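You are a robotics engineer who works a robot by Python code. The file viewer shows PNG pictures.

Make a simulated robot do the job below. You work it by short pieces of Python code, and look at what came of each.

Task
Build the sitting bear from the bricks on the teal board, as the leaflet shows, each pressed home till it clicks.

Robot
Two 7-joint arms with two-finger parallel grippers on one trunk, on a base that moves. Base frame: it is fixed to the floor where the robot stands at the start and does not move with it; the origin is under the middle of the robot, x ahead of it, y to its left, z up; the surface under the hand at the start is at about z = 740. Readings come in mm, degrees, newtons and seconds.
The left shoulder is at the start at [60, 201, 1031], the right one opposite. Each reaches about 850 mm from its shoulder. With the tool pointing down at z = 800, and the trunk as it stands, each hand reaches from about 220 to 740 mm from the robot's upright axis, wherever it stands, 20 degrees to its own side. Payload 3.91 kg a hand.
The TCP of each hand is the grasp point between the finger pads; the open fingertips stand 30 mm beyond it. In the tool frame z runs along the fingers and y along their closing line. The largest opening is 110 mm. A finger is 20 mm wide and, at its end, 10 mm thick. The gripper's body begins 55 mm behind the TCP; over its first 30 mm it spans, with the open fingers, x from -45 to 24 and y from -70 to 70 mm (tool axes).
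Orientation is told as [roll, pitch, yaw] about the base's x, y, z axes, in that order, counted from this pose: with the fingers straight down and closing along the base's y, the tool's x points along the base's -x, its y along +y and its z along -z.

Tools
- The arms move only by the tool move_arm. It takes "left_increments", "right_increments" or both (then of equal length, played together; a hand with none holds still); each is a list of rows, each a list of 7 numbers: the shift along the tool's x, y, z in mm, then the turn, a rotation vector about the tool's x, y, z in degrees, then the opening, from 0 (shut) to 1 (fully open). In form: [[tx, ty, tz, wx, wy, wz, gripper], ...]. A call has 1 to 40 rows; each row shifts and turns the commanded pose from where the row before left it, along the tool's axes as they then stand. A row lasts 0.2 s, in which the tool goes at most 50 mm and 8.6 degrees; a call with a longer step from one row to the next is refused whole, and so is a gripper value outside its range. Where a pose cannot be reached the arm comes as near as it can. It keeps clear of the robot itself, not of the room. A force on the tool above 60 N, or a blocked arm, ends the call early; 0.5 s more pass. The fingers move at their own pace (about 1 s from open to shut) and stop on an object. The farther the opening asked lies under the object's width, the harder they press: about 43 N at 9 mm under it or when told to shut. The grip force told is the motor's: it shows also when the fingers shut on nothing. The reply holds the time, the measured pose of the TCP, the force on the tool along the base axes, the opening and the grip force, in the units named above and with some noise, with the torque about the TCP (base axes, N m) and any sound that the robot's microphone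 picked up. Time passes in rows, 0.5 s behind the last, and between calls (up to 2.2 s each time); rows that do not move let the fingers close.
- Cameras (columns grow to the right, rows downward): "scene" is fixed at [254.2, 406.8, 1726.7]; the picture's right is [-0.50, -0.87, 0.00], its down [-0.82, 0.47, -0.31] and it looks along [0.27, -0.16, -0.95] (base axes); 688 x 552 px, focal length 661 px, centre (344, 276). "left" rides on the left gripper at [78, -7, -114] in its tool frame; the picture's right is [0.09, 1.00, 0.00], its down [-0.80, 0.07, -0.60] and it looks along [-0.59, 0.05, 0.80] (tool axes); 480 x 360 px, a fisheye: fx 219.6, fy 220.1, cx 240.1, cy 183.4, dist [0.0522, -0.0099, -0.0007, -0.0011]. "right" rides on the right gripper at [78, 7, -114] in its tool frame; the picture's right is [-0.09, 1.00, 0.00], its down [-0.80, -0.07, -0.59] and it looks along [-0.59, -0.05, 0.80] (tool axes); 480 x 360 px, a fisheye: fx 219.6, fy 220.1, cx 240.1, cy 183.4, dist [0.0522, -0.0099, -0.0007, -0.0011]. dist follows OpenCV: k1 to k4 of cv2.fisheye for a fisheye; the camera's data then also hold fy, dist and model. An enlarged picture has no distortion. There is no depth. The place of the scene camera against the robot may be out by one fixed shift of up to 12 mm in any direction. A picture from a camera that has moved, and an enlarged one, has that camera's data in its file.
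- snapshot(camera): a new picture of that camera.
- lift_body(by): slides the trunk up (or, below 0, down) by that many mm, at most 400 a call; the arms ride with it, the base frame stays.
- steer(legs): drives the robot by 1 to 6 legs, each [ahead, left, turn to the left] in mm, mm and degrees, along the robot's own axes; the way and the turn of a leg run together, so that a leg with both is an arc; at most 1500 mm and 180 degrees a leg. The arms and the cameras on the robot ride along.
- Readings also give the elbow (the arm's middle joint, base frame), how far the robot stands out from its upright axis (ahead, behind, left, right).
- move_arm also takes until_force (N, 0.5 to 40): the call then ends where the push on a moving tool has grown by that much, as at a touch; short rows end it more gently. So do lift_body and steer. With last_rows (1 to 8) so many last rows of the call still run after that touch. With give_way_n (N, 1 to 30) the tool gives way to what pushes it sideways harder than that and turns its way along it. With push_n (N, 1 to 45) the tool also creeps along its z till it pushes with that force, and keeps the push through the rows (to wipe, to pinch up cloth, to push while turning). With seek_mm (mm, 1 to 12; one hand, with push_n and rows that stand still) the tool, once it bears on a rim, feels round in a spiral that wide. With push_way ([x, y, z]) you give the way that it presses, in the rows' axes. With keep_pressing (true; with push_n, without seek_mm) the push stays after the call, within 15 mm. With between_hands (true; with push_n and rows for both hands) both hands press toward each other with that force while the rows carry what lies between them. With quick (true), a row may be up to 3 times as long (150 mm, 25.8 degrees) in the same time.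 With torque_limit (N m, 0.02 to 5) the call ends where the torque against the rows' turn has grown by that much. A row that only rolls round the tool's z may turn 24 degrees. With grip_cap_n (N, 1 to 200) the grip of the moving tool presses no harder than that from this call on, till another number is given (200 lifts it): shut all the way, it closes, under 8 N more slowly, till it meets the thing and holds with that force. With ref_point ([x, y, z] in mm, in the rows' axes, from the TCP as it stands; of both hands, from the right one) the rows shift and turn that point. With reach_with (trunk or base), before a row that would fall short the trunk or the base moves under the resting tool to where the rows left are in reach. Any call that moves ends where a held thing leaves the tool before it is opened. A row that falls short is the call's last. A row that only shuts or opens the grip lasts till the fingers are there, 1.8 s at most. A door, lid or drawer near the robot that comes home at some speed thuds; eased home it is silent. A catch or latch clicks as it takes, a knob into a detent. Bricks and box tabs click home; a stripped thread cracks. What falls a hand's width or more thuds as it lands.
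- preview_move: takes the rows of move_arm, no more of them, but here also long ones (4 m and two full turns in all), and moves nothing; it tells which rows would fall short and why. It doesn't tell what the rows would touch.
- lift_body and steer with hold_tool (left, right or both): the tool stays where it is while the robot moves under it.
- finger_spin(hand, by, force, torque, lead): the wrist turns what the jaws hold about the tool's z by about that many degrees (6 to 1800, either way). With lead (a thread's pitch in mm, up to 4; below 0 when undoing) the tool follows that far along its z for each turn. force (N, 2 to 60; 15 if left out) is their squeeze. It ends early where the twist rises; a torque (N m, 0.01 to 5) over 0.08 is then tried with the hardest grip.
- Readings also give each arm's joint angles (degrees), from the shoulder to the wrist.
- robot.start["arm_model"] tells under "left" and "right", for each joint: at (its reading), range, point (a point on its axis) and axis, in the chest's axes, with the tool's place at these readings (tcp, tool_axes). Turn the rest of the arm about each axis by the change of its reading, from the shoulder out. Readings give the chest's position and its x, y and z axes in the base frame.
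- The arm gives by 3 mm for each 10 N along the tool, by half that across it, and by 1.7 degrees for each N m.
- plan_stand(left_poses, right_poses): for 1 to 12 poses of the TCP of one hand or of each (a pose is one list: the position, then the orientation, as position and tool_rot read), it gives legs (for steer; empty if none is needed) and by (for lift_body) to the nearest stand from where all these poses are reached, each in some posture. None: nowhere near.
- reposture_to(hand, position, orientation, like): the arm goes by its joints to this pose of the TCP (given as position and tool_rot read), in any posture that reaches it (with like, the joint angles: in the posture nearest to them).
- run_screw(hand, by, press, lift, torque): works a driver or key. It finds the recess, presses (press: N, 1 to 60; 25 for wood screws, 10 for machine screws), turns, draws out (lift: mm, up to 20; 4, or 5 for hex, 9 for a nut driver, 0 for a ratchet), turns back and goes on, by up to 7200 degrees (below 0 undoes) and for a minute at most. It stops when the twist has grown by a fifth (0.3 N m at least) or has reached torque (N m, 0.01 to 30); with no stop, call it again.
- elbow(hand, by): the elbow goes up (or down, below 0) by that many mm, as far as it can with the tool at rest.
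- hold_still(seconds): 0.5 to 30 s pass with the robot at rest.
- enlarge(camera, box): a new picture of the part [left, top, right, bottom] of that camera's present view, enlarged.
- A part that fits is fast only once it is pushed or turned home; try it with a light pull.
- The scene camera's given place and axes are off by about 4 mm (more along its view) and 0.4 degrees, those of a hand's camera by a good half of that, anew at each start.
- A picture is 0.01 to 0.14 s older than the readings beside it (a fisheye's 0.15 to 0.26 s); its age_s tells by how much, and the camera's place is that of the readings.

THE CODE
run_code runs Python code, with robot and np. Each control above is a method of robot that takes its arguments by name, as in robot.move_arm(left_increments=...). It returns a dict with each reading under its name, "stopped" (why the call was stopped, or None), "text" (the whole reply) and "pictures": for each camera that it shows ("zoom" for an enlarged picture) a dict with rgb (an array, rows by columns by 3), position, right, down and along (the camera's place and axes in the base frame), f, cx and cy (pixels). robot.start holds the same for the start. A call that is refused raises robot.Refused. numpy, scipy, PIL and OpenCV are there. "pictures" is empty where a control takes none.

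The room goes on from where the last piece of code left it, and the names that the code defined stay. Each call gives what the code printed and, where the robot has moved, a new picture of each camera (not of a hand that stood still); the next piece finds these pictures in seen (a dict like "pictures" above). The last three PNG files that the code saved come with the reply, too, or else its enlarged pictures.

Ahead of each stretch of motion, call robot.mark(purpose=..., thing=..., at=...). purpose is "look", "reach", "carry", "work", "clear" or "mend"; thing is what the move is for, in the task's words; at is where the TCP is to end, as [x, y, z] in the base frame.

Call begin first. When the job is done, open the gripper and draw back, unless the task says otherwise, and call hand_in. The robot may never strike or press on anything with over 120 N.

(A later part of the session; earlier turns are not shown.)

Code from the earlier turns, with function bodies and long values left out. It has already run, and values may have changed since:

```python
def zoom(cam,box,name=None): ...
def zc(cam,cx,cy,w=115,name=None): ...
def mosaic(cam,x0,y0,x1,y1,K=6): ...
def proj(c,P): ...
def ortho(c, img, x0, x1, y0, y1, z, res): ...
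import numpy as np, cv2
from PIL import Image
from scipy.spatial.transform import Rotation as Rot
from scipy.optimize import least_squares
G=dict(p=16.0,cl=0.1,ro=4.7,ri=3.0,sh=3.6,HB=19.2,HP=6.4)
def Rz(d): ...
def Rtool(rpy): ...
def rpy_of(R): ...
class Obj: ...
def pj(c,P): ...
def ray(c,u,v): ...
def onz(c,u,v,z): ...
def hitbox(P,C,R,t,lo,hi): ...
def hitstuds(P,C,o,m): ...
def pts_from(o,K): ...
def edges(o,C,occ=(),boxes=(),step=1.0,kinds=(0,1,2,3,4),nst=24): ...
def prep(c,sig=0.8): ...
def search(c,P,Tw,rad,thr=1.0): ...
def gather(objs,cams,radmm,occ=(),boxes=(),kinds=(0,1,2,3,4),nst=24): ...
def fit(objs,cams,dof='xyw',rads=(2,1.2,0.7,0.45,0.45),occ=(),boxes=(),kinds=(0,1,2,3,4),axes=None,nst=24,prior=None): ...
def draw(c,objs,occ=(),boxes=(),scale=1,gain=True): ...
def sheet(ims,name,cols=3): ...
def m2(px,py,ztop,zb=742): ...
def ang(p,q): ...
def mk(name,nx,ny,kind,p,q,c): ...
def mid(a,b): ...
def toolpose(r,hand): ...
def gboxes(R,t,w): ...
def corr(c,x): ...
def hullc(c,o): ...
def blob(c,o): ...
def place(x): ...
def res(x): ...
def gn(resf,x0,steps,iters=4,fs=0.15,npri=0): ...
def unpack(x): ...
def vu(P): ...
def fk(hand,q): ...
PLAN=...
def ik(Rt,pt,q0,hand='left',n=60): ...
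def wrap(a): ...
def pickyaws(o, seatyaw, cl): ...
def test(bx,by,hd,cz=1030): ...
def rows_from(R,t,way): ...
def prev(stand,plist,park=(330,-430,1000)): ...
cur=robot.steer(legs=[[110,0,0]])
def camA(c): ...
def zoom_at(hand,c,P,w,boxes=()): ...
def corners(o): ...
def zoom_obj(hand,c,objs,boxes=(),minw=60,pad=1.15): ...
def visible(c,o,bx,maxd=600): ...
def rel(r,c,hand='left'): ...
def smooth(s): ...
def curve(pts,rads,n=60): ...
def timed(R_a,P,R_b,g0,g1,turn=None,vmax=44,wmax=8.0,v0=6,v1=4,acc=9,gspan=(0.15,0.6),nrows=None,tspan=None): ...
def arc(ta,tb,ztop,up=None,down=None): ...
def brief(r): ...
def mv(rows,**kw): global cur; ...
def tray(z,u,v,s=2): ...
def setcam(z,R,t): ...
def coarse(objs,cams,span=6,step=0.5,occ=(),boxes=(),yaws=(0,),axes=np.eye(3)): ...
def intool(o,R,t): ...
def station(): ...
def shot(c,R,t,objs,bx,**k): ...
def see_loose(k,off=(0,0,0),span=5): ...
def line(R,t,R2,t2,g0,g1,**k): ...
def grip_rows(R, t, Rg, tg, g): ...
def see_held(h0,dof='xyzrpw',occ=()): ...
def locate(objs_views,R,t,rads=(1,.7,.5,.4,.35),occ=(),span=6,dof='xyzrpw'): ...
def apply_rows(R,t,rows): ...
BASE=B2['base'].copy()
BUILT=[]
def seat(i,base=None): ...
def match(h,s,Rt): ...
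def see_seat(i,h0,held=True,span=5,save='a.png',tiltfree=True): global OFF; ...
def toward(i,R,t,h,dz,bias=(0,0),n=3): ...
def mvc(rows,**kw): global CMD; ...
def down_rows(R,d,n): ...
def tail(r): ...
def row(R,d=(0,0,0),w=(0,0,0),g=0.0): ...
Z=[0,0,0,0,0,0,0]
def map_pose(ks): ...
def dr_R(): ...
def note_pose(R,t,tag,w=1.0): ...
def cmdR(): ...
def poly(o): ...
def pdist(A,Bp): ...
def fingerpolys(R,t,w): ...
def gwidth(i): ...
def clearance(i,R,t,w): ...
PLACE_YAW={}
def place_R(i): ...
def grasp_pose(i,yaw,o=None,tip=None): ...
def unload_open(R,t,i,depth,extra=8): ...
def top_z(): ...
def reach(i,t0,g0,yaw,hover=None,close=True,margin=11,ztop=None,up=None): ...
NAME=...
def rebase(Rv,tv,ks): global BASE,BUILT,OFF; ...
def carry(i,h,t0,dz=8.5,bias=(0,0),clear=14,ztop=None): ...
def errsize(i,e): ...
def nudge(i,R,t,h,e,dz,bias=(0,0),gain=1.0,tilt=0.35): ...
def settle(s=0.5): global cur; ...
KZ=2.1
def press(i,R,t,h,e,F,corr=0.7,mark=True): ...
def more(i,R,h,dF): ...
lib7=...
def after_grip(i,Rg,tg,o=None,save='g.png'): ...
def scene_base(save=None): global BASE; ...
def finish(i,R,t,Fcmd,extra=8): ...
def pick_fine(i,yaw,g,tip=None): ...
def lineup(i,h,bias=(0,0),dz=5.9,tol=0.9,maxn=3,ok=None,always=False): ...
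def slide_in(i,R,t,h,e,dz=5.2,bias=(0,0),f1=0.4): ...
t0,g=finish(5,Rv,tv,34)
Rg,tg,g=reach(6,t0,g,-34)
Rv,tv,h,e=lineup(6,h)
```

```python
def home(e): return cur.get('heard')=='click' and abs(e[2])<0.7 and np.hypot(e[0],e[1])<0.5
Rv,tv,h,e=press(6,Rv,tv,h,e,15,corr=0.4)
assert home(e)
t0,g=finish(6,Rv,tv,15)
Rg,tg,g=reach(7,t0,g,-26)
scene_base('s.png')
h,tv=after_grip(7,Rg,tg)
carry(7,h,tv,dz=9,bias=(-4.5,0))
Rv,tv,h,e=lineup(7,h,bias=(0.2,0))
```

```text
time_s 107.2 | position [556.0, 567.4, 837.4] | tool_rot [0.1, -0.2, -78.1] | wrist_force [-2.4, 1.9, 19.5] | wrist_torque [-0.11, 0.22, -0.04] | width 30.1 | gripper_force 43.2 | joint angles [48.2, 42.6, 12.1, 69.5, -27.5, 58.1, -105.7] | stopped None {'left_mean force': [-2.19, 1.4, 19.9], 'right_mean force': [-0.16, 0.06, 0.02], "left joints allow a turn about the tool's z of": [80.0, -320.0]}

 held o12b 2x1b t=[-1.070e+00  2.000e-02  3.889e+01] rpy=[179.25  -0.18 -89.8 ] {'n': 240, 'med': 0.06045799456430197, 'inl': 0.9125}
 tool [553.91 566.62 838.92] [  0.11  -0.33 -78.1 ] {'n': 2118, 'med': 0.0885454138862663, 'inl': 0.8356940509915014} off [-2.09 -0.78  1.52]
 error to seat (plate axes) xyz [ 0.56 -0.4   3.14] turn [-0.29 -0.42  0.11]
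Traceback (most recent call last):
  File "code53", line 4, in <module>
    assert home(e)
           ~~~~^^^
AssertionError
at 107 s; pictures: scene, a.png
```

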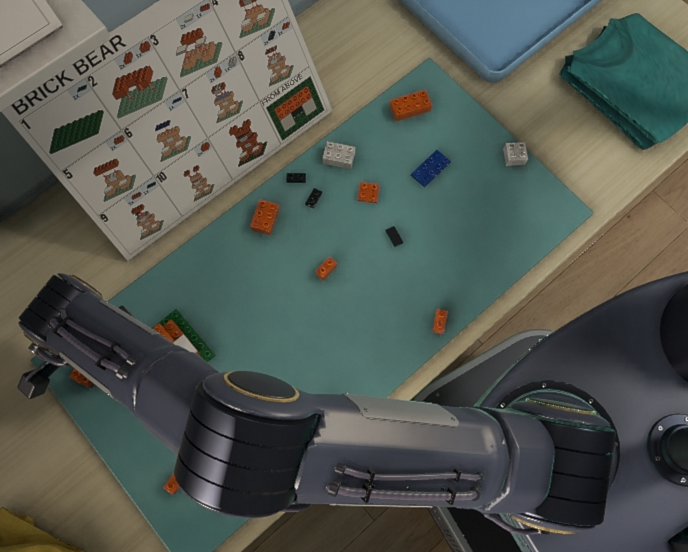

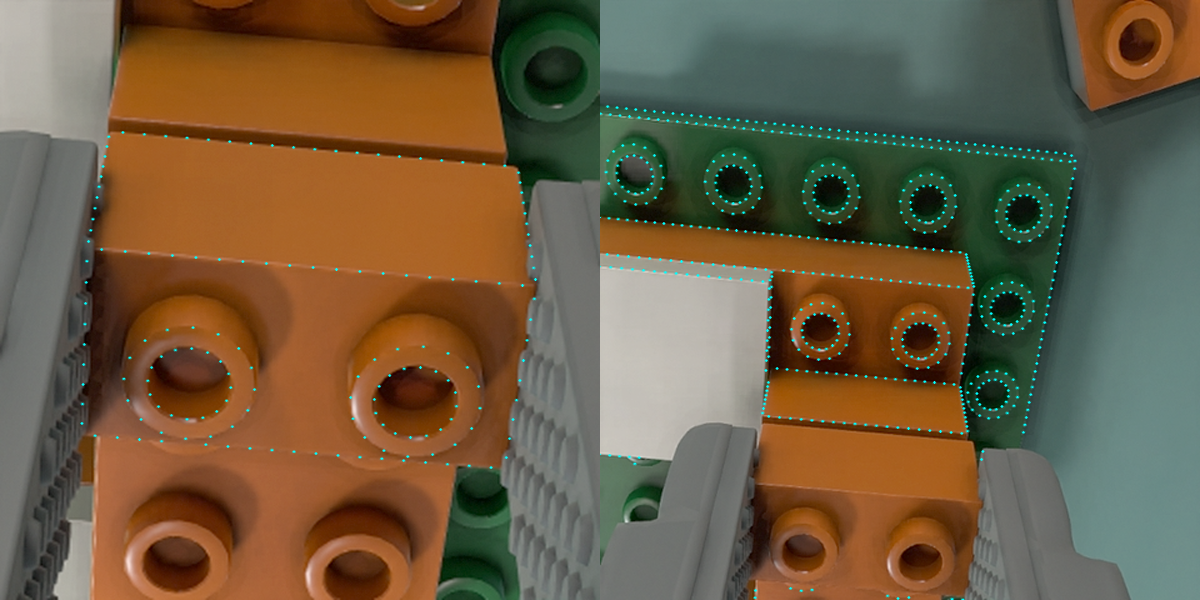

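```python
def more(i,R,h,e,dF,k=1.5):
    D=dF/KZ; n=max(1,int(np.ceil(D/2.5))); dxy=BASE.R@np.r_[-e[:2]*k,0]
    r=mv([row(R,dxy)]+[row(R,(0,0,-D/n))]*n+[Z,Z]); tail(r); return see_seat(i,h)
Rv,tv,h,e=more(6,Rv,h,e,7)
```

```text
time_s 108.3 | position [556.1, 567.6, 837.3] | tool_rot [-0.1, -0.5, -78.1] | wrist_force [-4.1, 2.2, 27.1] | wrist_torque [-0.14, 0.34, -0.04] | width 30.1 | gripper_force 43.1 | joint angles [48.3, 42.9, 12.3, 69.0, -27.3, 58.6, -105.9] | stopped None {'left_mean force': [-3.81, 2.15, 27.26], 'right_mean force': [-0.12, -0.12, -0.43], "left joints allow a turn about the tool's z of": [80.0, -320.0]}

 held o12b 2x1b t=[-1.09  0.   38.91] rpy=[ 1.7926e+02 -1.5000e-01 -8.9790e+01] {'n': 239, 'med': 0.05800804517242132, 'inl': 0.899581589958159}
 tool [553.99 566.62 838.89] [ 2.000e-02 -2.900e-01 -7.806e+01] {'n': 2129, 'med': 0.08472996075576819, 'inl': 0.8445279473931423} off [-2.11 -0.98  1.59]
 error to seat (plate axes) xyz [ 0.55 -0.41  3.09] turn [-0.17 -0.45  0.14]
at 108 s; pictures: scene, a.png
```

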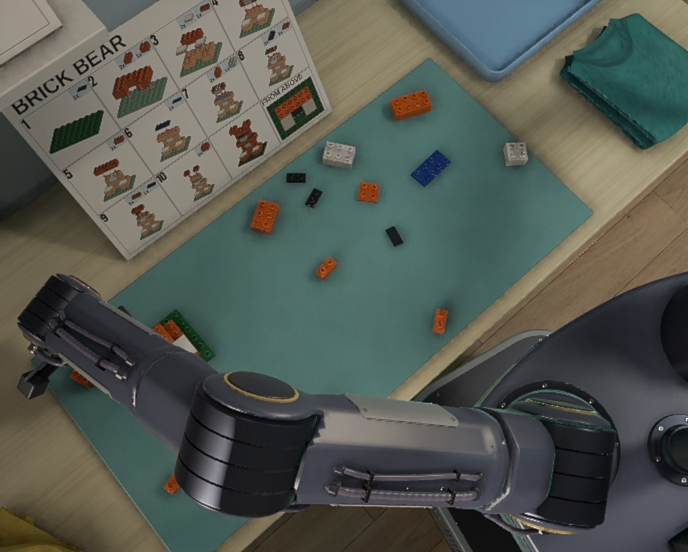

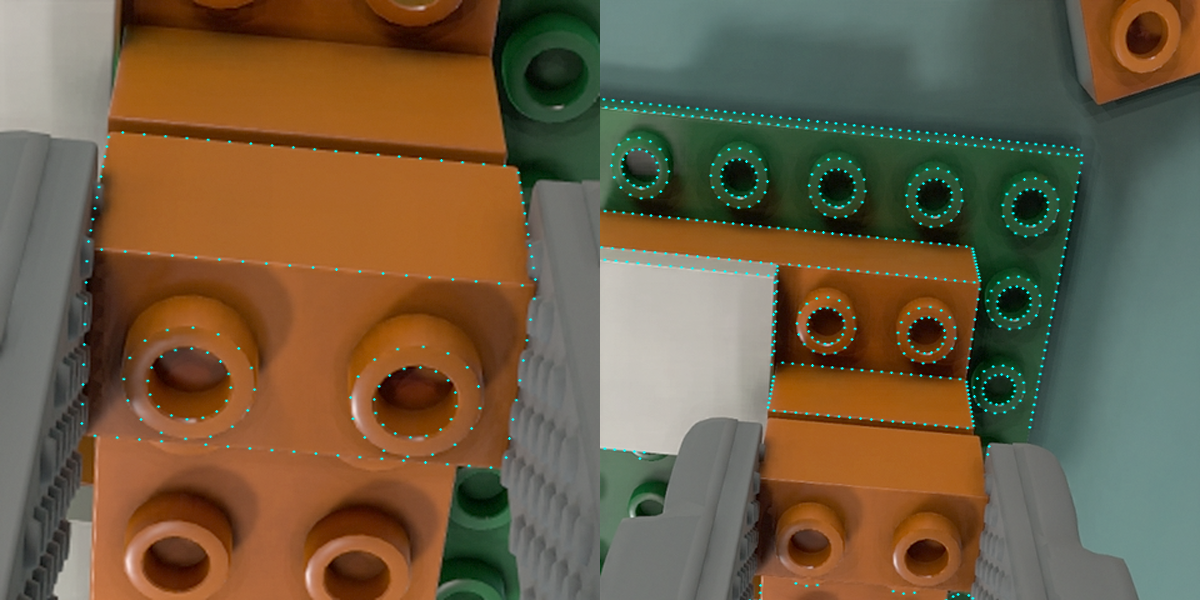

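```python
d=BASE.R@[-1.2,2.1,0]
mv([row(Rv,d/3)]*3+[Z,Z]); tail(cur); print(BASE.R.T@cur['left_mean force'])
Rv,tv,h,e=see_seat(6,h)
```

```text
time_s 109.4 | position [555.8, 567.4, 837.4] | tool_rot [0.5, -0.3, -78.2] | wrist_force [-0.3, 3.1, 25.8] | wrist_torque [-0.08, 0.2, -0.03] | width 30.1 | gripper_force 43.0 | joint angles [48.5, 42.4, 12.3, 69.8, -27.3, 57.7, -105.9] | stopped None {'left_mean force': [-0.02, 3.62, 26.34], 'right_mean force': [-0.25, 0.16, -0.08], "left joints allow a turn about the tool's z of": [80.0, -320.0]}

[ 3.55017935 -0.70783232 26.34      ]
 held o12b 2x1b t=[-1.060e+00  1.000e-02  3.885e+01] rpy=[ 1.7933e+02 -1.4000e-01 -8.9810e+01] {'n': 240, 'med': 0.06430905680177515, 'inl': 0.8916666666666667}
 tool [553.64 566.67 838.99] [  0.55  -0.53 -78.02] {'n': 2132, 'med': 0.08557950727560604, 'inl': 0.8456848030018762} off [-2.16 -0.73  1.59]
 error to seat (plate axes) xyz [ 0.54 -0.43  3.25] turn [-0.69 -0.15  0.2 ]
at 109 s; pictures: scene, a.png
```

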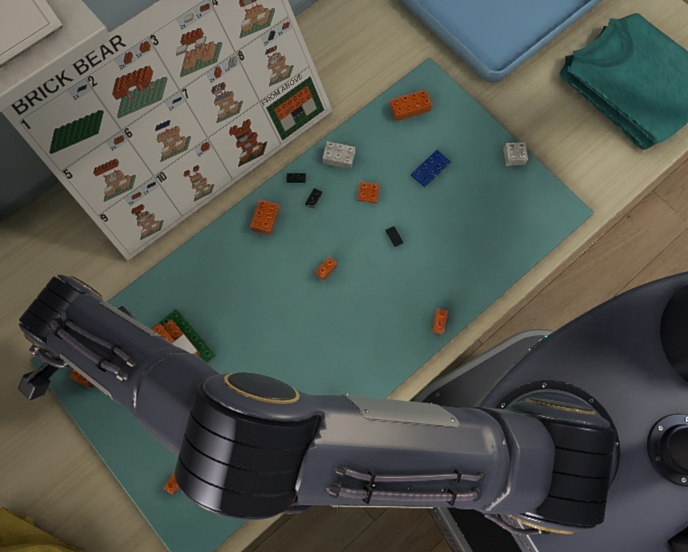

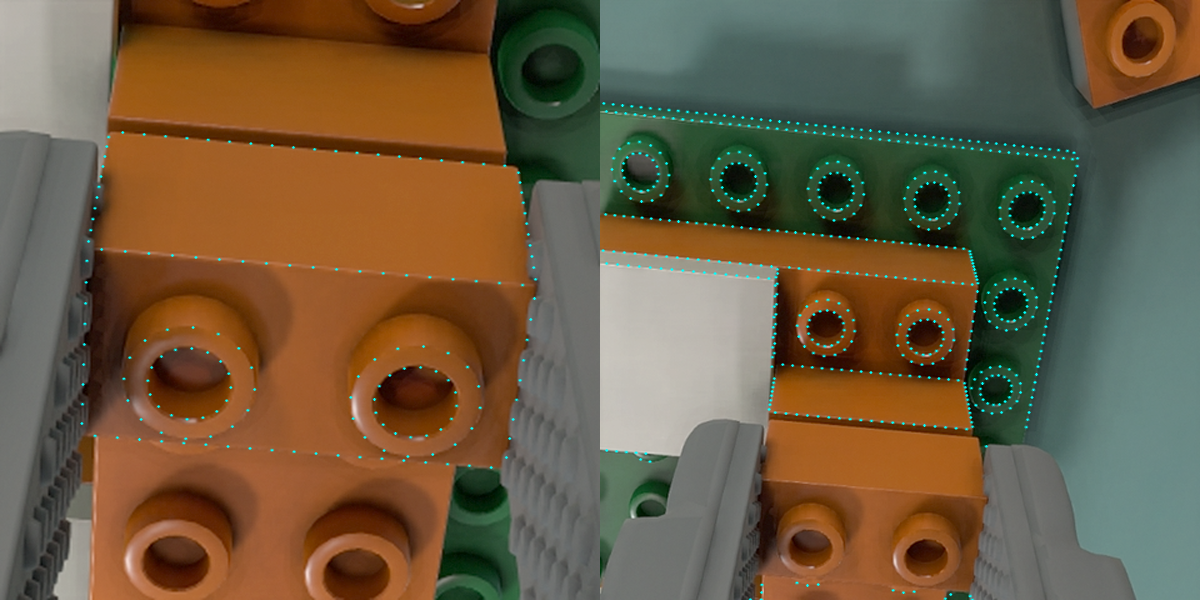

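```python
R,t,c,bx=station()
hw=h.moved(Rv,tv); c=setcam(c,Rv,tv)
bx=gboxes(Rv,tv,cur['left_width']+2)[1:]
zz=[setcam(zoom_at('left',c,hw.t+[0,0,0]+BASE.R@[d,0,0],60,bx),Rv,tv) for d in (6,-16)]
o2,inf=fit(hw,zz,'xyzrpw',rads=(.5,.35,.3,.25),nst=48); print(o2,inf)
for dof in ('xyz','xyzw'):
    hip,inf=fit(BUILT[5],zz,dof,rads=(.5,.35,.3,.25),occ=[o2],nst=48); print(hip,BUILT[5],inf)
    print(BASE.R.T@(o2.t-hip.t)-[24,0,19.2])
sheet([draw(z,[hip,o2],scale=1.6) for z in zz],'a.png')
```

```text
o12b 2x1b t=[554.24 565.56 800.67] rpy=[   0.22    0.66 -168.24] {'n': 541, 'med': 0.035508267350654446, 'inl': 0.9408502772643254}
o24d 4x2b t=[558.87 541.05 777.23] rpy=[  0.     0.   101.59] o24d 4x2b t=[558.81 541.24 777.7 ] rpy=[  0.     0.   101.59] {'n': 423, 'med': 0.04791574408222956, 'inl': 0.950354609929078}
[ 0.93825115 -0.39332305  4.23697216]
o24d 4x2b t=[558.87 541.06 777.24] rpy=[  0.     0.   101.61] o24d 4x2b t=[558.81 541.24 777.7 ] rpy=[  0.     0.   101.59] {'n': 423, 'med': 0.04711992324095525, 'inl': 0.9456264775413712}
[ 0.92605663 -0.39546673  4.22168885]
at 109 s; pictures: a.png
```

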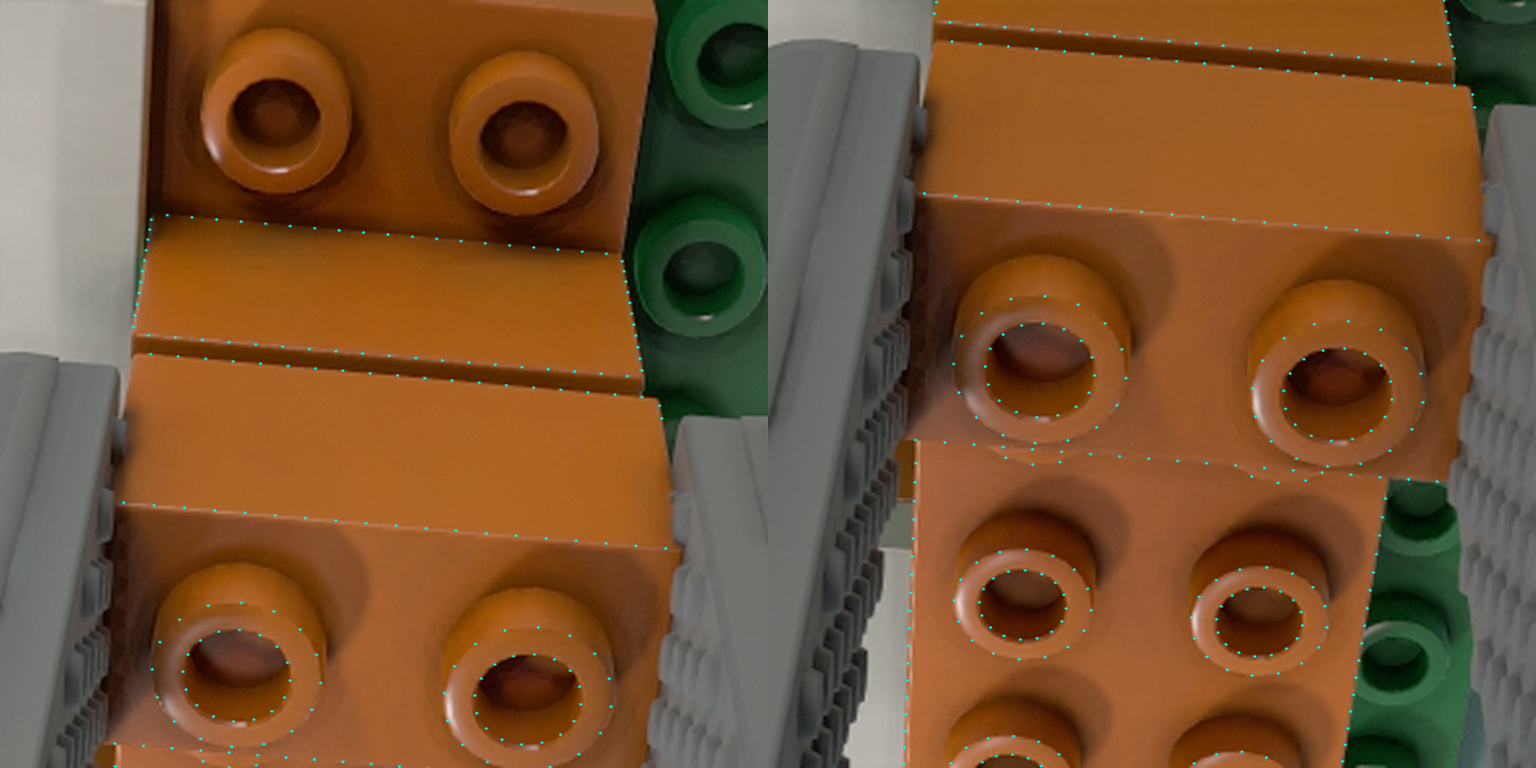

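```python
def gboxes(R,t,w):
    # w: opening as read
    bs=[(R,t,(-47,-72,-150),(23.5,72,-53))]
    for s in (1,-1):
        for (z0,z1,th) in ((6,31,13.5),(-60,6,24)):
            y=sorted([s*(w/2-0.4),s*(w/2+th)]); bs.append((R,t,(-11.2,y[0],z0),(11.2,y[1],z1)))
    return bs
bx=gboxes(Rv,tv,cur['left_width'])
pts=[BASE.t+BASE.R@[x,y,z] for x,y,z in [(56,-28,8),(56,0,8),(56,30,8),(34,-16,28),(34,20,30),(24,-16,58),(0,-16,45),(-10,30,20),(10,-40,8)]]
zs=[setcam(zoom_at('left',c,P,60,bx),Rv,tv) for P in pts]
objs=[BASE]+BUILT+[o2]
G0=dict(G); gk2=['cl','ro','ri','sh','HB','HP']
def calib(objs,zs,free_layers=False):
    nb=len(objs)-1
    x=np.r_[np.zeros(12),[G[k] for k in gk2],np.zeros(nb)]
    def build(x):
        for k,v in zip(gk2,x[12:18]): G[k]=v
        out=[]
        for j,o in enumerate(objs):
            v=x[:6] if j<nb else x[6:12]; ctr=objs[-1].t; R=Rot.from_rotvec(v[3:],degrees=True).as_matrix()
            q=o.moved(R,ctr+v[:3]-R@ctr)
            if j<nb: q.t=q.t+[0,0,x[18+j]]
            out.append(q)
        return out
    for rad in (.5,.35,.3,.25):
        obs=gather(build(x),zs,rad,nst=36)
        def resf(x):
            Q=build(x)
            r=[((pj(zs[ob['ci']],pts_from(Q[ob['oi']],ob['K'])@Q[ob['oi']].R.T+Q[ob['oi']].t)-ob['q'])*ob['n']).sum(1)/ob['ppm']*np.sqrt(ob['w']) for ob in obs]
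            return np.r_[np.concatenate(r),x[18:]*np.r_[100,np.full(nb-1,0.05 if free_layers else 100)]]
        x,r,Hs=gn(resf,x,np.full(len(x),1e-3),iters=1,fs=0.08,npri=nb)
    Q=build(x); print(np.median(abs(r)).round(3),len(r),x[:6].round(2),dict(zip(gk2,x[12:18].round(3))),x[18:].round(2))
    print(' rel',(Q[0].R.T@(Q[-1].t-Q[-2].t)-[24,0,19.2]).round(2))
    return Q
Q=calib(objs,zs); G1=dict(G); G.update(G0); Q2=calib(objs,zs,True); G.update(G1)
sheet([draw(z,Q) for z in zs[:8]],'a.png',4)
```

```text
0.052 4865 [-0.01 -0.02 -0.35 -0.   -0.06  0.01] {'cl': np.float64(0.279), 'ro': np.float64(4.621), 'ri': np.float64(2.959), 'sh': np.float64(3.971), 'HB': np.float64(19.202), 'HP': np.float64(6.294)} [ 0.  0.  0.  0. -0.  0. -0.]
 rel [ 0.4  -0.63  3.24]
0.052 4665 [-0.02  0.01 -0.14  0.01 -0.07  0.03] {'cl': np.float64(0.301), 'ro': np.float64(4.613), 'ri': np.float64(2.963), 'sh': np.float64(3.927), 'HB': np.float64(19.503), 'HP': np.float64(6.232)} [-0.   -0.19  0.    0.   -0.15  0.92 -0.48]
 rel [ 0.28 -0.65  3.31]
at 109 s; pictures: a.png
```

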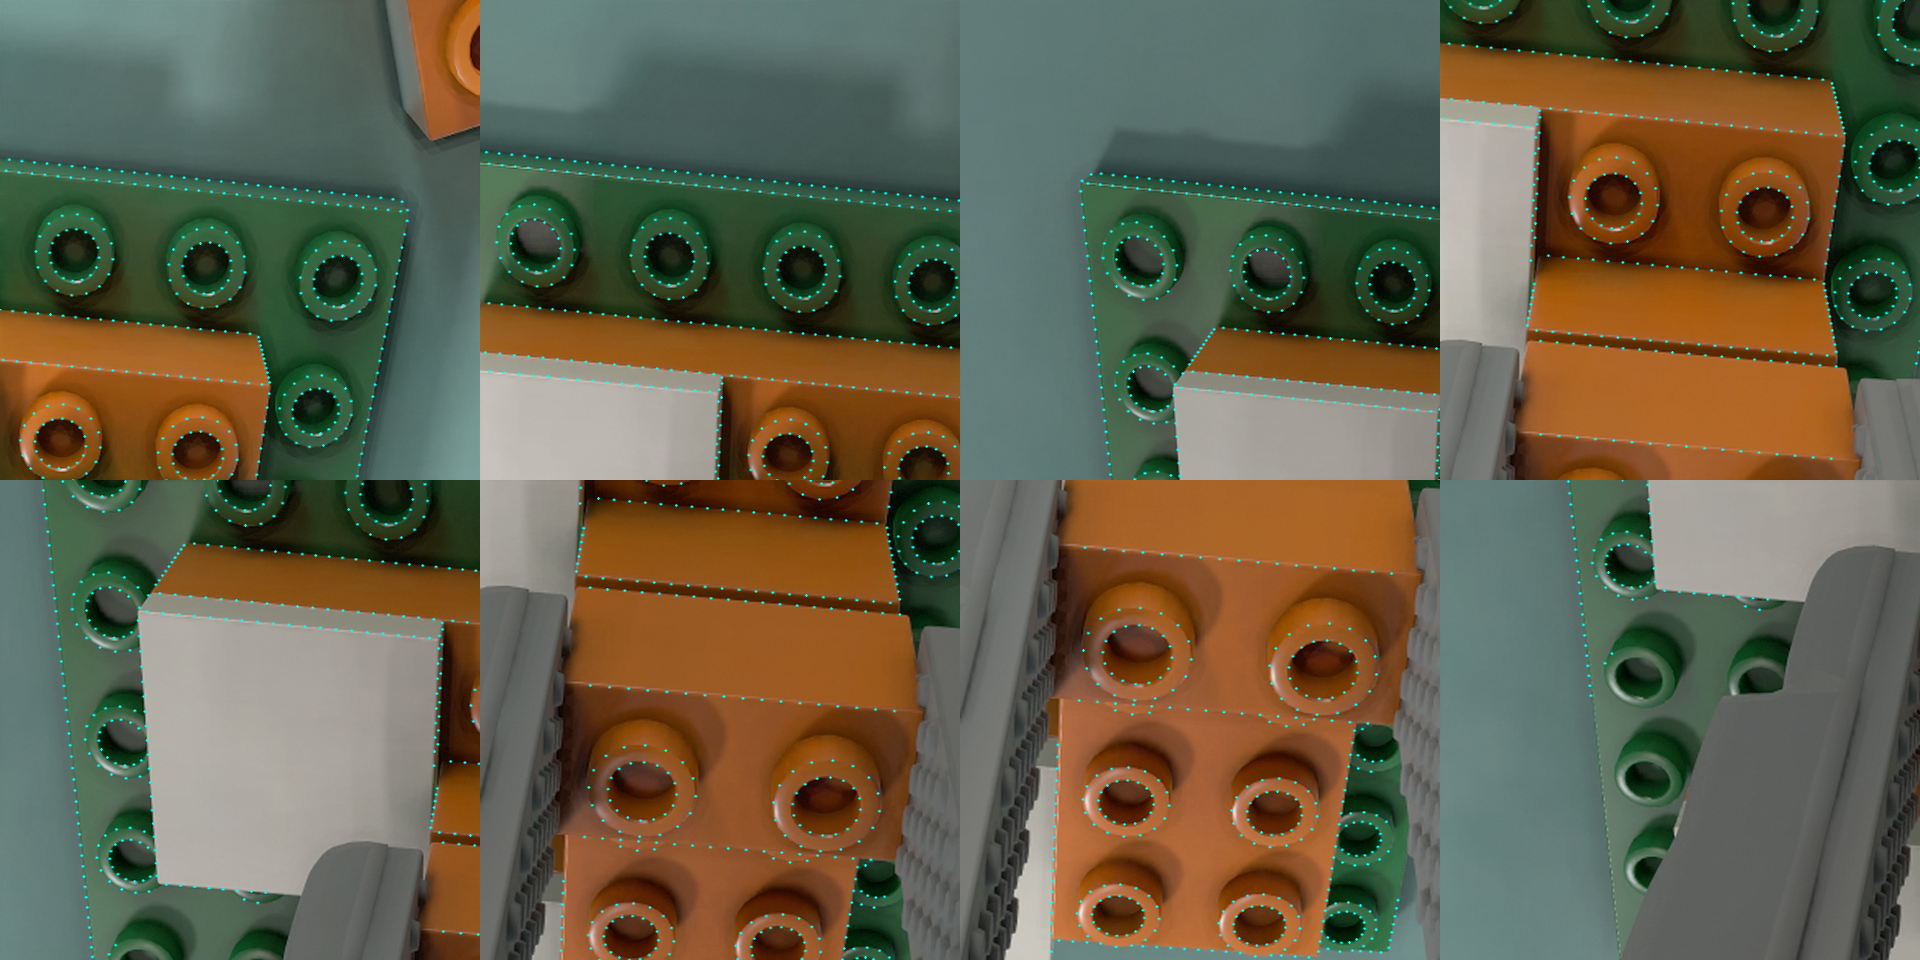

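```python
G.update(cl=0.26,ro=4.62,ri=2.95,sh=4.2,HB=19.0,HP=6.1)
robot.mark(purpose='mend',thing='centre the 1x2 brick on its studs',at=list(map(float,tv)))
d=BASE.R@[1.3,-2.0,0]+[0,0,11.6]
mv([row(Rv,d/3)]*3+[Z,Z]); print(BASE.R.T@cur['left_mean force'])
Rv,tv,h,e=see_seat(6,h)
```

```text
time_s 110.7 | position [556.4, 566.5, 835.6] | tool_rot [0.0, -0.8, -78.2] | wrist_force [-0.9, 0.1, 2.0] | wrist_torque [0.02, 0.01, 0.0] | width 30.1 | gripper_force 42.7 | joint angles [48.4, 42.4, 12.3, 69.9, -27.1, 58.1, -105.9] | stopped None {'left_mean force': [0.19, 1.38, 4.23], 'right_mean force': [-0.23, -0.12, -0.39], "left joints allow a turn about the tool's z of": [80.0, -320.0]}
[ 1.31367148 -0.46342986  4.23      ]
 held o12b 2x1b t=[-1.150e+00  3.000e-02  3.907e+01] rpy=[179.64  -0.2  -89.81] {'n': 241, 'med': 0.05862863051074399, 'inl': 0.9004149377593361}
 tool [553.81 566.84 839.17] [  0.18  -0.76 -78.06] {'n': 2191, 'med': 0.08302519158728723, 'inl': 0.8329529895025103} off [-2.59  0.34  3.57]
 error to seat (plate axes) xyz [ 0.41 -0.42  3.22] turn [-0.39  0.4   0.16]
at 111 s; pictures: scene, a.png
```

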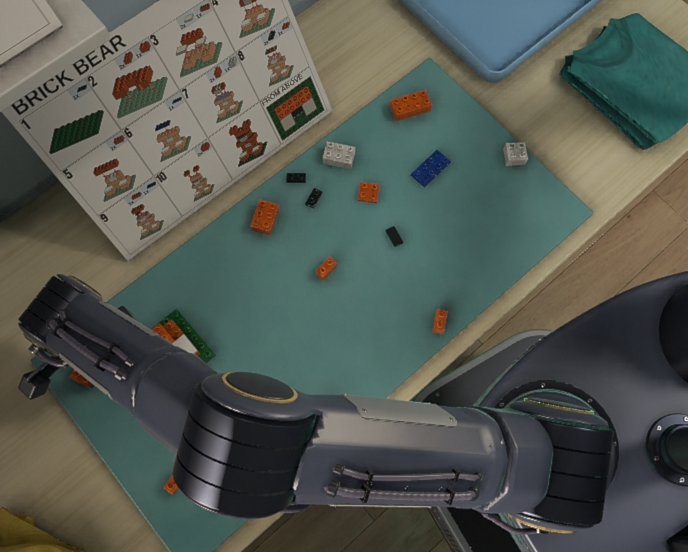

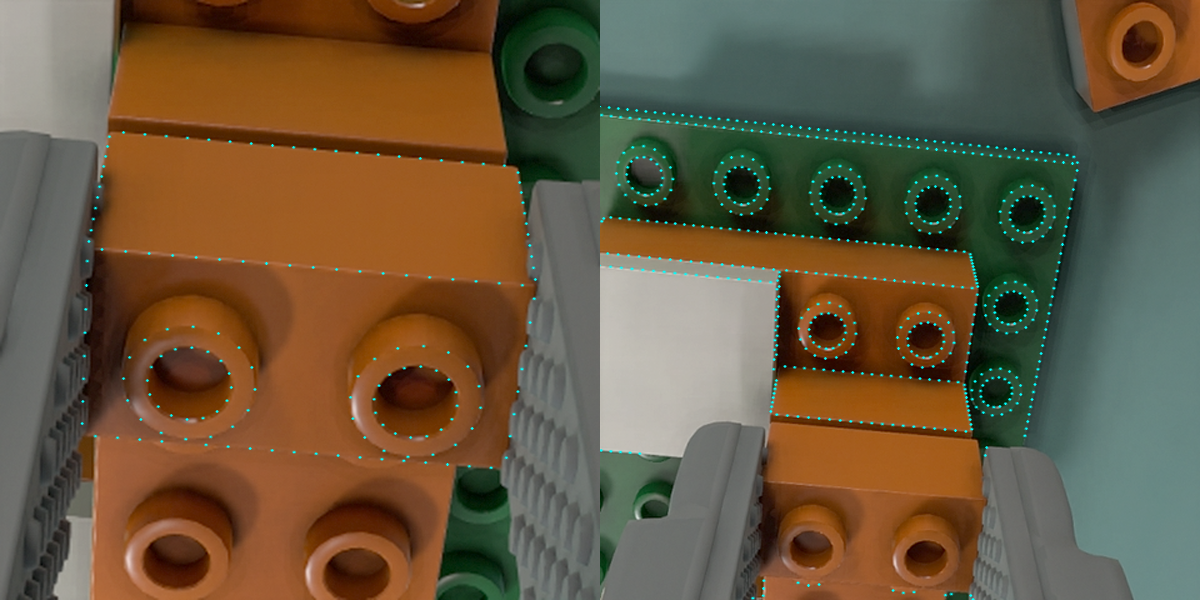

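```python
def station():
    R,t=toolpose(cur,'left'); c=setcam(robot.snapshot(camera='left')['pictures']['left'],R,t)
    return R,t,c,gboxes(R,t,cur['left_width'])
R,t,c,bx=station(); c=setcam(c,Rv,tv); bx=gboxes(Rv,tv,cur['left_width']); hw=h.moved(Rv,tv)
zz=[setcam(zoom_at('left',c,hw.t+[0,0,12]+BASE.R@[d,0,0],60,bx),Rv,tv) for d in (0,1,-1,2)]
for kinds in [(0,1,2,3,4),(4,),(3,),(3,4),(0,1,2),(1,2)]:
    for dof in ('xyzw','xyzrpw'):
        o2,inf=fit(hw,zz,dof,rads=(.5,.35,.3,.25),nst=48,kinds=kinds); print(kinds,dof,(BASE.R.T@(o2.t-seat(6).t)).round(2),Rot.from_matrix(o2.R@hw.R.T).as_rotvec(degrees=True).round(2),inf['n'],round(inf['med'],3))
# stud centres alone
def stud_centres(o,z,kind):
    out=[]
    ob=gather([o],[z],0.35,kinds=(kind,),nst=64)[0]; K=ob['K']
    for S in o.studs()/16:
        m=(np.abs(K[:,1]-S[0])<1e-6)&(np.abs(K[:,2]-S[1])<1e-6)
        if m.sum()<30: continue
        P=[];n=o.R[:,2];p0=o.t+n*(o.h+G['sh'])
        for q in ob['q'][m]: d=ray(z,*q); P.append(o.R.T@(z['position']+d*((p0-z['position'])@n)/(d@n)-o.t))
        P=np.array(P)[:,:2]; s=least_squares(lambda x:np.hypot(*(P-x[:2]).T)-x[2],[*S*16,3],loss='cauchy',f_scale=0.04); out.append(s.x)
    return np.array(out)
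for z in zz[:3]:
    for kind in (4,3):
        s=stud_centres(hw,z,kind); print(kind,s.round(3).tolist(),np.linalg.norm(s[0,:2]-s[1,:2]).round(3))
Image.fromarray(cv2.resize(zz[0]['rgb'],None,fx=2,fy=2,interpolation=cv2.INTER_CUBIC)).save('a.png')
```

```text
(0, 1, 2, 3, 4) xyzw [ 0.3  -0.41  2.97] [ 0.   -0.    0.01] 1094 0.046
(0, 1, 2, 3, 4) xyzrpw [ 0.32 -0.55  3.03] [ 0.01 -0.36  0.22] 1096 0.043
(4,) xyzw [ 0.58 -0.38  3.37] [ 0.   -0.   -0.05] 383 0.025
(4,) xyzrpw [-0.33  1.35  4.44] [-4.29  3.24 -2.27] 384 0.04
(3,) xyzw [ 0.51 -0.41  3.26] [ 0.   -0.    0.04] 383 0.038
(3,) xyzrpw [ 1.02 -0.53  3.5 ] [ 0.93 -0.15  0.23] 383 0.03
(3, 4) xyzw [ 0.56 -0.4   3.33] [ 0.    0.   -0.01] 766 0.033
(3, 4) xyzrpw [ 0.84 -0.5   3.44] [ 0.56 -0.15  0.16] 767 0.031
Traceback (most recent call last):
  File "code59", line 9, in <module>
    o2,inf=fit(hw,zz,dof,rads=(.5,.35,.3,.25),nst=48,kinds=kinds); print(kinds,dof,(BASE.R.T@(o2.t-seat(6).t)).round(2),Rot.from_matrix(o2.R@hw.R.T).as_rotvec(degrees=True).round(2),inf['n'],round(inf['med'],3))
           ~~~^^^^^^^^^^^^^^^^^^^^^^^^^^^^^^^^^^^^^^^^^^^^^^^^^^^
ValueError: need at least one array to concatenate
at 111 s; pictures: 499_zoom.png, 500_zoom.png, 501_zoom.png
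```

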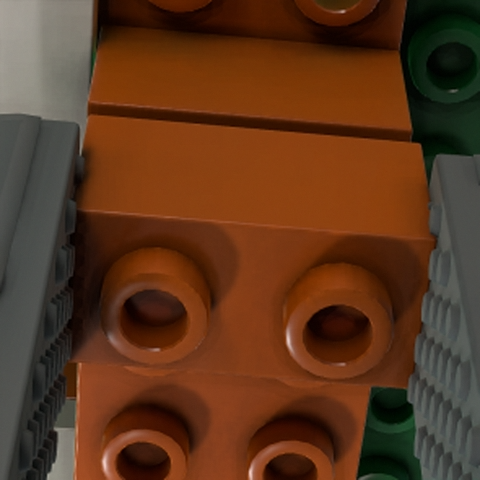

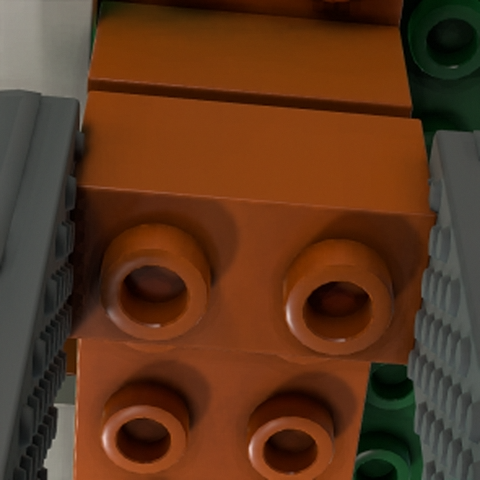

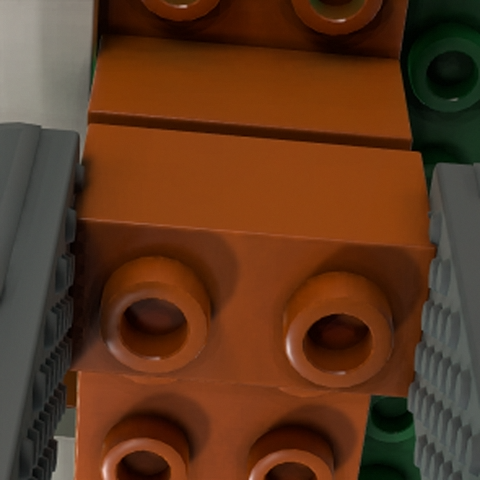

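```python
lib_fix=lib7.replace("w=cur['left_width']+4.4","w=cur['left_width']"); lib7=lib_fix; exec(lib7)
def see_held(h0,dof='xyzrpw',occ=()):
    R,t,c,bx=station(); o=h0.moved(R,t)
    if o.kind!='b' or min(o.nx,o.ny)==1:
        pass
    bx=[(b[0],b[1],np.array(b[2])+[0,0.9*(i in(1,2)),0],np.array(b[3])-[0,0.9*(i in (3,4)),0]) for i,b in enumerate(gboxes(R,t,cur['left_width']+(1.5 if o.kind=='t' else 0.2)))]
    zs=[shot(c,R,t,[o],bx,pad=1.1),shot(c,R,t,[o],bx,pad=1.0)]; o=coarse([o],zs[:1],3,axes=R)[0]
    o,inf=fit(o,zs,'xyzw',rads=(1,0.7,0.5),axes=R,nst=36)
    o,inf=fit(o,zs,dof,rads=(0.5,0.35,0.3),axes=R,nst=36)
    return intool(o,R,t),inf,zs[0],o
mv([row(Rv,BASE.R@[0,0.1,0]+[0,0,1.4]),row(Rv,BASE.R@[-0.1,0.2,0]+[0,0,0.9]),Z,Z]); print(BASE.R.T@cur['left_mean force'])
Rv,tv,h,e=see_seat(6,h)
```

```text
time_s 111.6 | position [556.5, 565.1, 835.7] | tool_rot [-0.1, -0.9, -78.2] | wrist_force [-0.4, 0.2, -0.6] | wrist_torque [-0.01, 0.0, -0.05] | width 30.1 | gripper_force 43.3 | joint angles [48.4, 42.2, 12.4, 70.0, -27.0, 58.2, -105.9] | stopped None {'left_mean force': [-0.09, 0.17, -0.72], 'right_mean force': [-0.16, 0.13, 0.08], "left joints allow a turn about the tool's z of": [80.0, -320.0]}
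[ 0.18461753  0.0540034  -0.72      ]
 held o12b 2x1b t=[-1.180e+00  3.000e-02  3.911e+01] rpy=[179.71  -0.21 -89.85] {'n': 485, 'med': 0.04377242955187073, 'inl': 0.9587628865979382}
 tool [553.54 566.6  838.31] [  0.09  -1.57 -78.1 ] {'n': 2148, 'med': 0.07422868801977962, 'inl': 0.8435754189944135} off [-2.96  1.5   2.61]
 error to seat (plate axes) xyz [-0.35 -0.04  2.35] turn [-0.31  1.28  0.16]
at 112 s; pictures: scene, a.png
```

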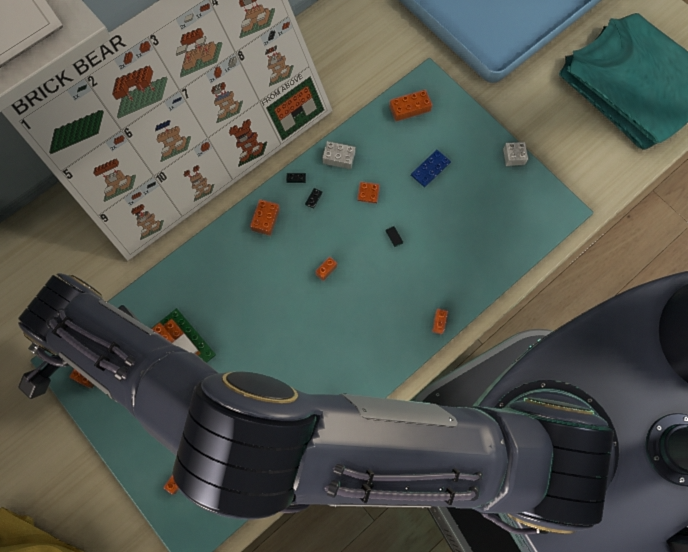

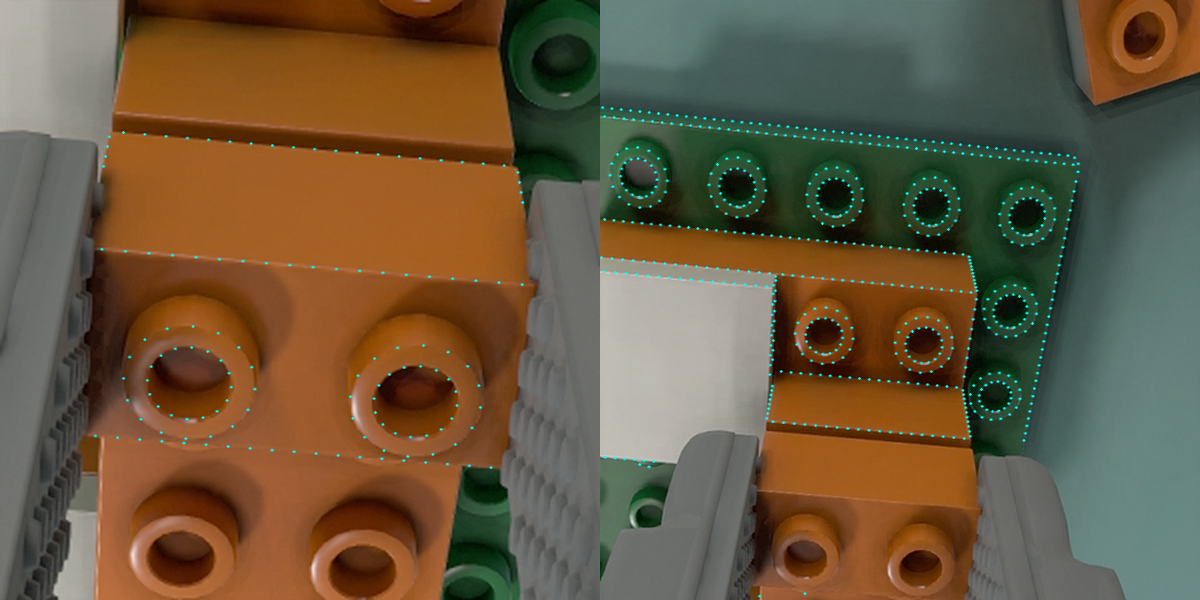

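```python
robot.mark(purpose='work',thing='press home '+NAME[6],at=list(map(float,tv-[0,0,3])))
mv([row(Rv,(0,0,-2.0))]+[row(Rv,(0,0,-3.0))]*3+[Z,Z]); tail(cur); print(BASE.R.T@cur['left_mean force'])
Rv,tv,h,e=see_seat(6,h)
```

```text
time_s 112.9 | position [556.8, 565.4, 832.0] | tool_rot [0.1, -0.6, -78.1] | wrist_force [-0.1, 0.1, 14.4] | wrist_torque [-0.03, 0.22, 0.03] | width 30.1 | gripper_force 42.5 | joint angles [48.3, 42.9, 12.1, 69.8, -27.3, 57.7, -105.7] | stopped None {'left_mean force': [-1.33, -0.49, 13.09], 'right_mean force': [0.21, -0.12, -0.15], "left joints allow a turn about the tool's z of": [80.0, -320.0], 'heard': 'click'}
heard: click
[-0.21274702  1.40133462 13.09      ]
 held o12b 2x1b t=[-1.25  0.05 39.09] rpy=[179.9   -0.27 -89.87] {'n': 486, 'med': 0.051200996073615945, 'inl': 0.9588477366255144}
 tool [553.63 565.98 835.14] [  0.17  -0.71 -78.07] {'n': 2128, 'med': 0.07142966227436268, 'inl': 0.8350563909774437} off [-3.17  0.58  3.14]
 error to seat (plate axes) xyz [-0.45 -0.07 -0.84] turn [-0.44  0.6   0.21]
at 113 s; pictures: scene, left, a.png
```

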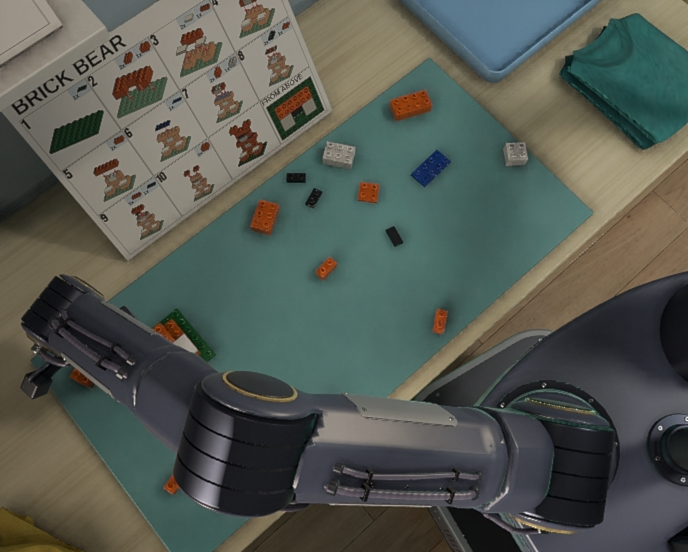

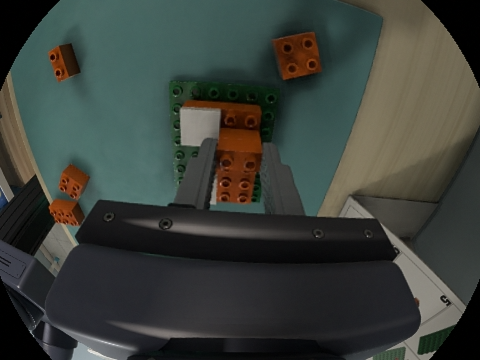

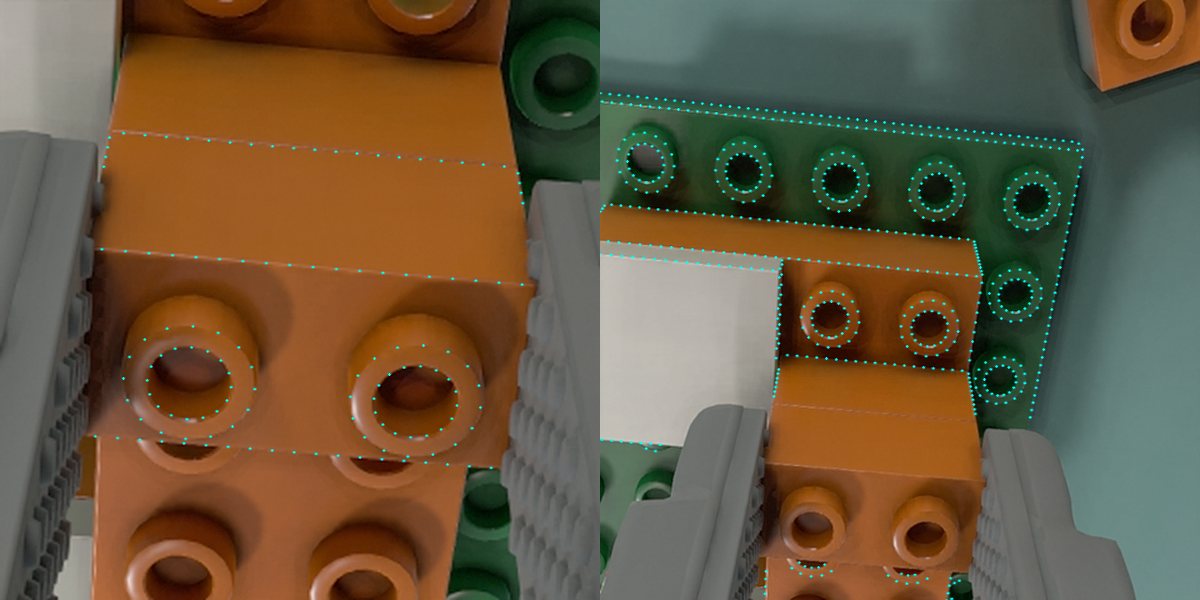

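```python
R,t,c,bx=station(); c=setcam(c,Rv,tv); bx=gboxes(Rv,tv,cur['left_width']+0.2)
bx=[(b[0],b[1],np.array(b[2])+[0,0.9*(i in(1,2)),0],np.array(b[3])-[0,0.9*(i in (3,4)),0]) for i,b in enumerate(bx)]
pts=[BASE.t+BASE.R@[x,y,z] for x,y,z in [(56,-28,8),(56,0,8),(56,30,8),(34,-16,28),(34,20,30),(24,-16,56),(25,-16,56),(0,-16,45)]]
zs=[setcam(zoom_at('left',c,P,60,bx),Rv,tv) for P in pts]
objs=[BASE]+BUILT+[seat(6)]
def calib2(objs,zs,keys):
    x=np.r_[np.zeros(6),[G[k] for k in keys]]
    def build(x):
        for k,v in zip(keys,x[6:]): G[k]=v
        ctr=objs[-1].t; R=Rot.from_rotvec(x[3:6],degrees=True).as_matrix()
        return [o.moved(R,ctr+x[:3]-R@ctr) for o in objs]
    for rad in (.5,.35,.3,.25):
        obs=gather(build(x),zs,rad,nst=36)
        def parts(x):
            Q=build(x)
            return [((pj(zs[ob['ci']],pts_from(Q[ob['oi']],ob['K'])@Q[ob['oi']].R.T+Q[ob['oi']].t)-ob['q'])*ob['n']).sum(1)/ob['ppm']*np.sqrt(ob['w']) for ob in obs]
        x,r,Hs=gn(lambda x:np.concatenate(parts(x)),x,np.full(len(x),1e-3),iters=1,fs=0.08)
    print(np.median(abs(r)).round(3),len(r),x[:6].round(2),dict(zip(keys,x[6:].round(3).tolist())))
    return build(x)
Gs=dict(G)
Q=calib2(objs,zs,gk2)
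def testfits(Q):
    for j in (0,1,6,7):
        for kinds in [(0,1,2,3,4),(3,4),(4,)]:
            try:
                o2,inf=fit(Q[j],zs,'xyz',rads=(.4,.3,.25),nst=48,kinds=kinds,occ=[q for k,q in enumerate(Q) if k!=j]); print(Q[j].name,kinds,(BASE.R.T@(o2.t-Q[j].t)).round(2),inf['n'],round(inf['med'],3))
            except Exception as ex: print(Q[j].name,kinds,'fail')
testfits(Q)
def stud_centres(o,z,kind,occ):
    out=[]
    ob=gather([o],[z],0.35,kinds=(kind,),nst=64,occ=occ)
    if not ob: return np.zeros((0,5))
    ob=ob[0];K=ob['K']
    for S in o.studs()/16:
        m=(np.abs(K[:,1]-S[0])<1e-6)&(np.abs(K[:,2]-S[1])<1e-6)
        if m.sum()<55: continue
        P=[];n=o.R[:,2];p0=o.t+n*(o.h+G['sh'])
        for q in ob['q'][m]: d=ray(z,*q); P.append(o.R.T@(z['position']+d*((p0-z['position'])@n)/(d@n)-o.t))
        P=np.array(P)[:,:2]; s=least_squares(lambda x:np.hypot(*(P-x[:2]).T)-x[2],[*S*16,3],loss='cauchy',f_scale=0.04); out.append([*S*16,*(s.x[:2]-S*16),s.x[2]])
    return np.array(out)
for j,zi in ((7,5),(7,6),(6,7),(1,3),(0,1)):
    print(Q[j].name,stud_centres(Q[j],zs[zi],4,Q).round(3).tolist())
```

```text
0.054 4716 [-0.09  0.01 -0.04  0.01 -0.04  0.02] {'cl': 0.267, 'ro': 4.611, 'ri': 2.96, 'sh': 4.193, 'HB': 18.802, 'HP': 5.995}
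base (0, 1, 2, 3, 4) [ 0.01  0.01 -0.  ] 2515 0.056
base (3, 4) [0.03 0.02 0.04] 2069 0.059
base (4,) [0.1  0.03 0.18] 1066 0.039
o24a (0, 1, 2, 3, 4) [0.19 0.04 0.62] 916 0.047
o24a (3, 4) [0.   0.02 0.21] 544 0.047
o24a (4,) [0.03 0.04 0.2 ] 272 0.034
o24d (0, 1, 2, 3, 4) [-0.04 -0.02 -0.03] 999 0.034
o24d (3, 4) [-0.19 -0.03 -0.23] 693 0.033
o24d (4,) [-0.66 -0.02 -0.71] 330 0.065
o12b (0, 1, 2, 3, 4) [-0.35 -0.01 -0.8 ] 830 0.058
o12b (3, 4) [-0.08  0.02 -0.44] 576 0.025
o12b (4,) [-0.07  0.03 -0.43] 288 0.024
o12b [[-8.0, 0.0, 0.078, -0.185, 2.956], [8.0, 0.0, 0.024, -0.223, 2.951]]
o12b [[-8.0, 0.0, 0.136, -0.134, 3.009], [8.0, 0.0, 0.038, -0.045, 3.088]]
o24d [[-24.0, -8.0, -0.034, 0.018, 2.953], [-24.0, 8.0, -0.035, -0.03, 2.949], [-8.0, -8.0, -0.02, 0.005, 2.947], [-8.0, 8.0, -0.038, -0.012, 2.953]]
o24a [[-24.0, -8.0, -0.004, 0.066, 2.935], [-8.0, -8.0, 0.018, 0.069, 2.939]]
base [[56.0, -24.0, 0.058, 0.021, 2.963], [56.0, -8.0, 0.059, 0.017, 2.957], [56.0, 8.0, 0.056, 0.021, 2.959], [56.0, 24.0, 0.115, -0.025, 3.019]]
at 113 s; pictures: 524_zoom.png, 525_zoom.png, 526_zoom.png
```

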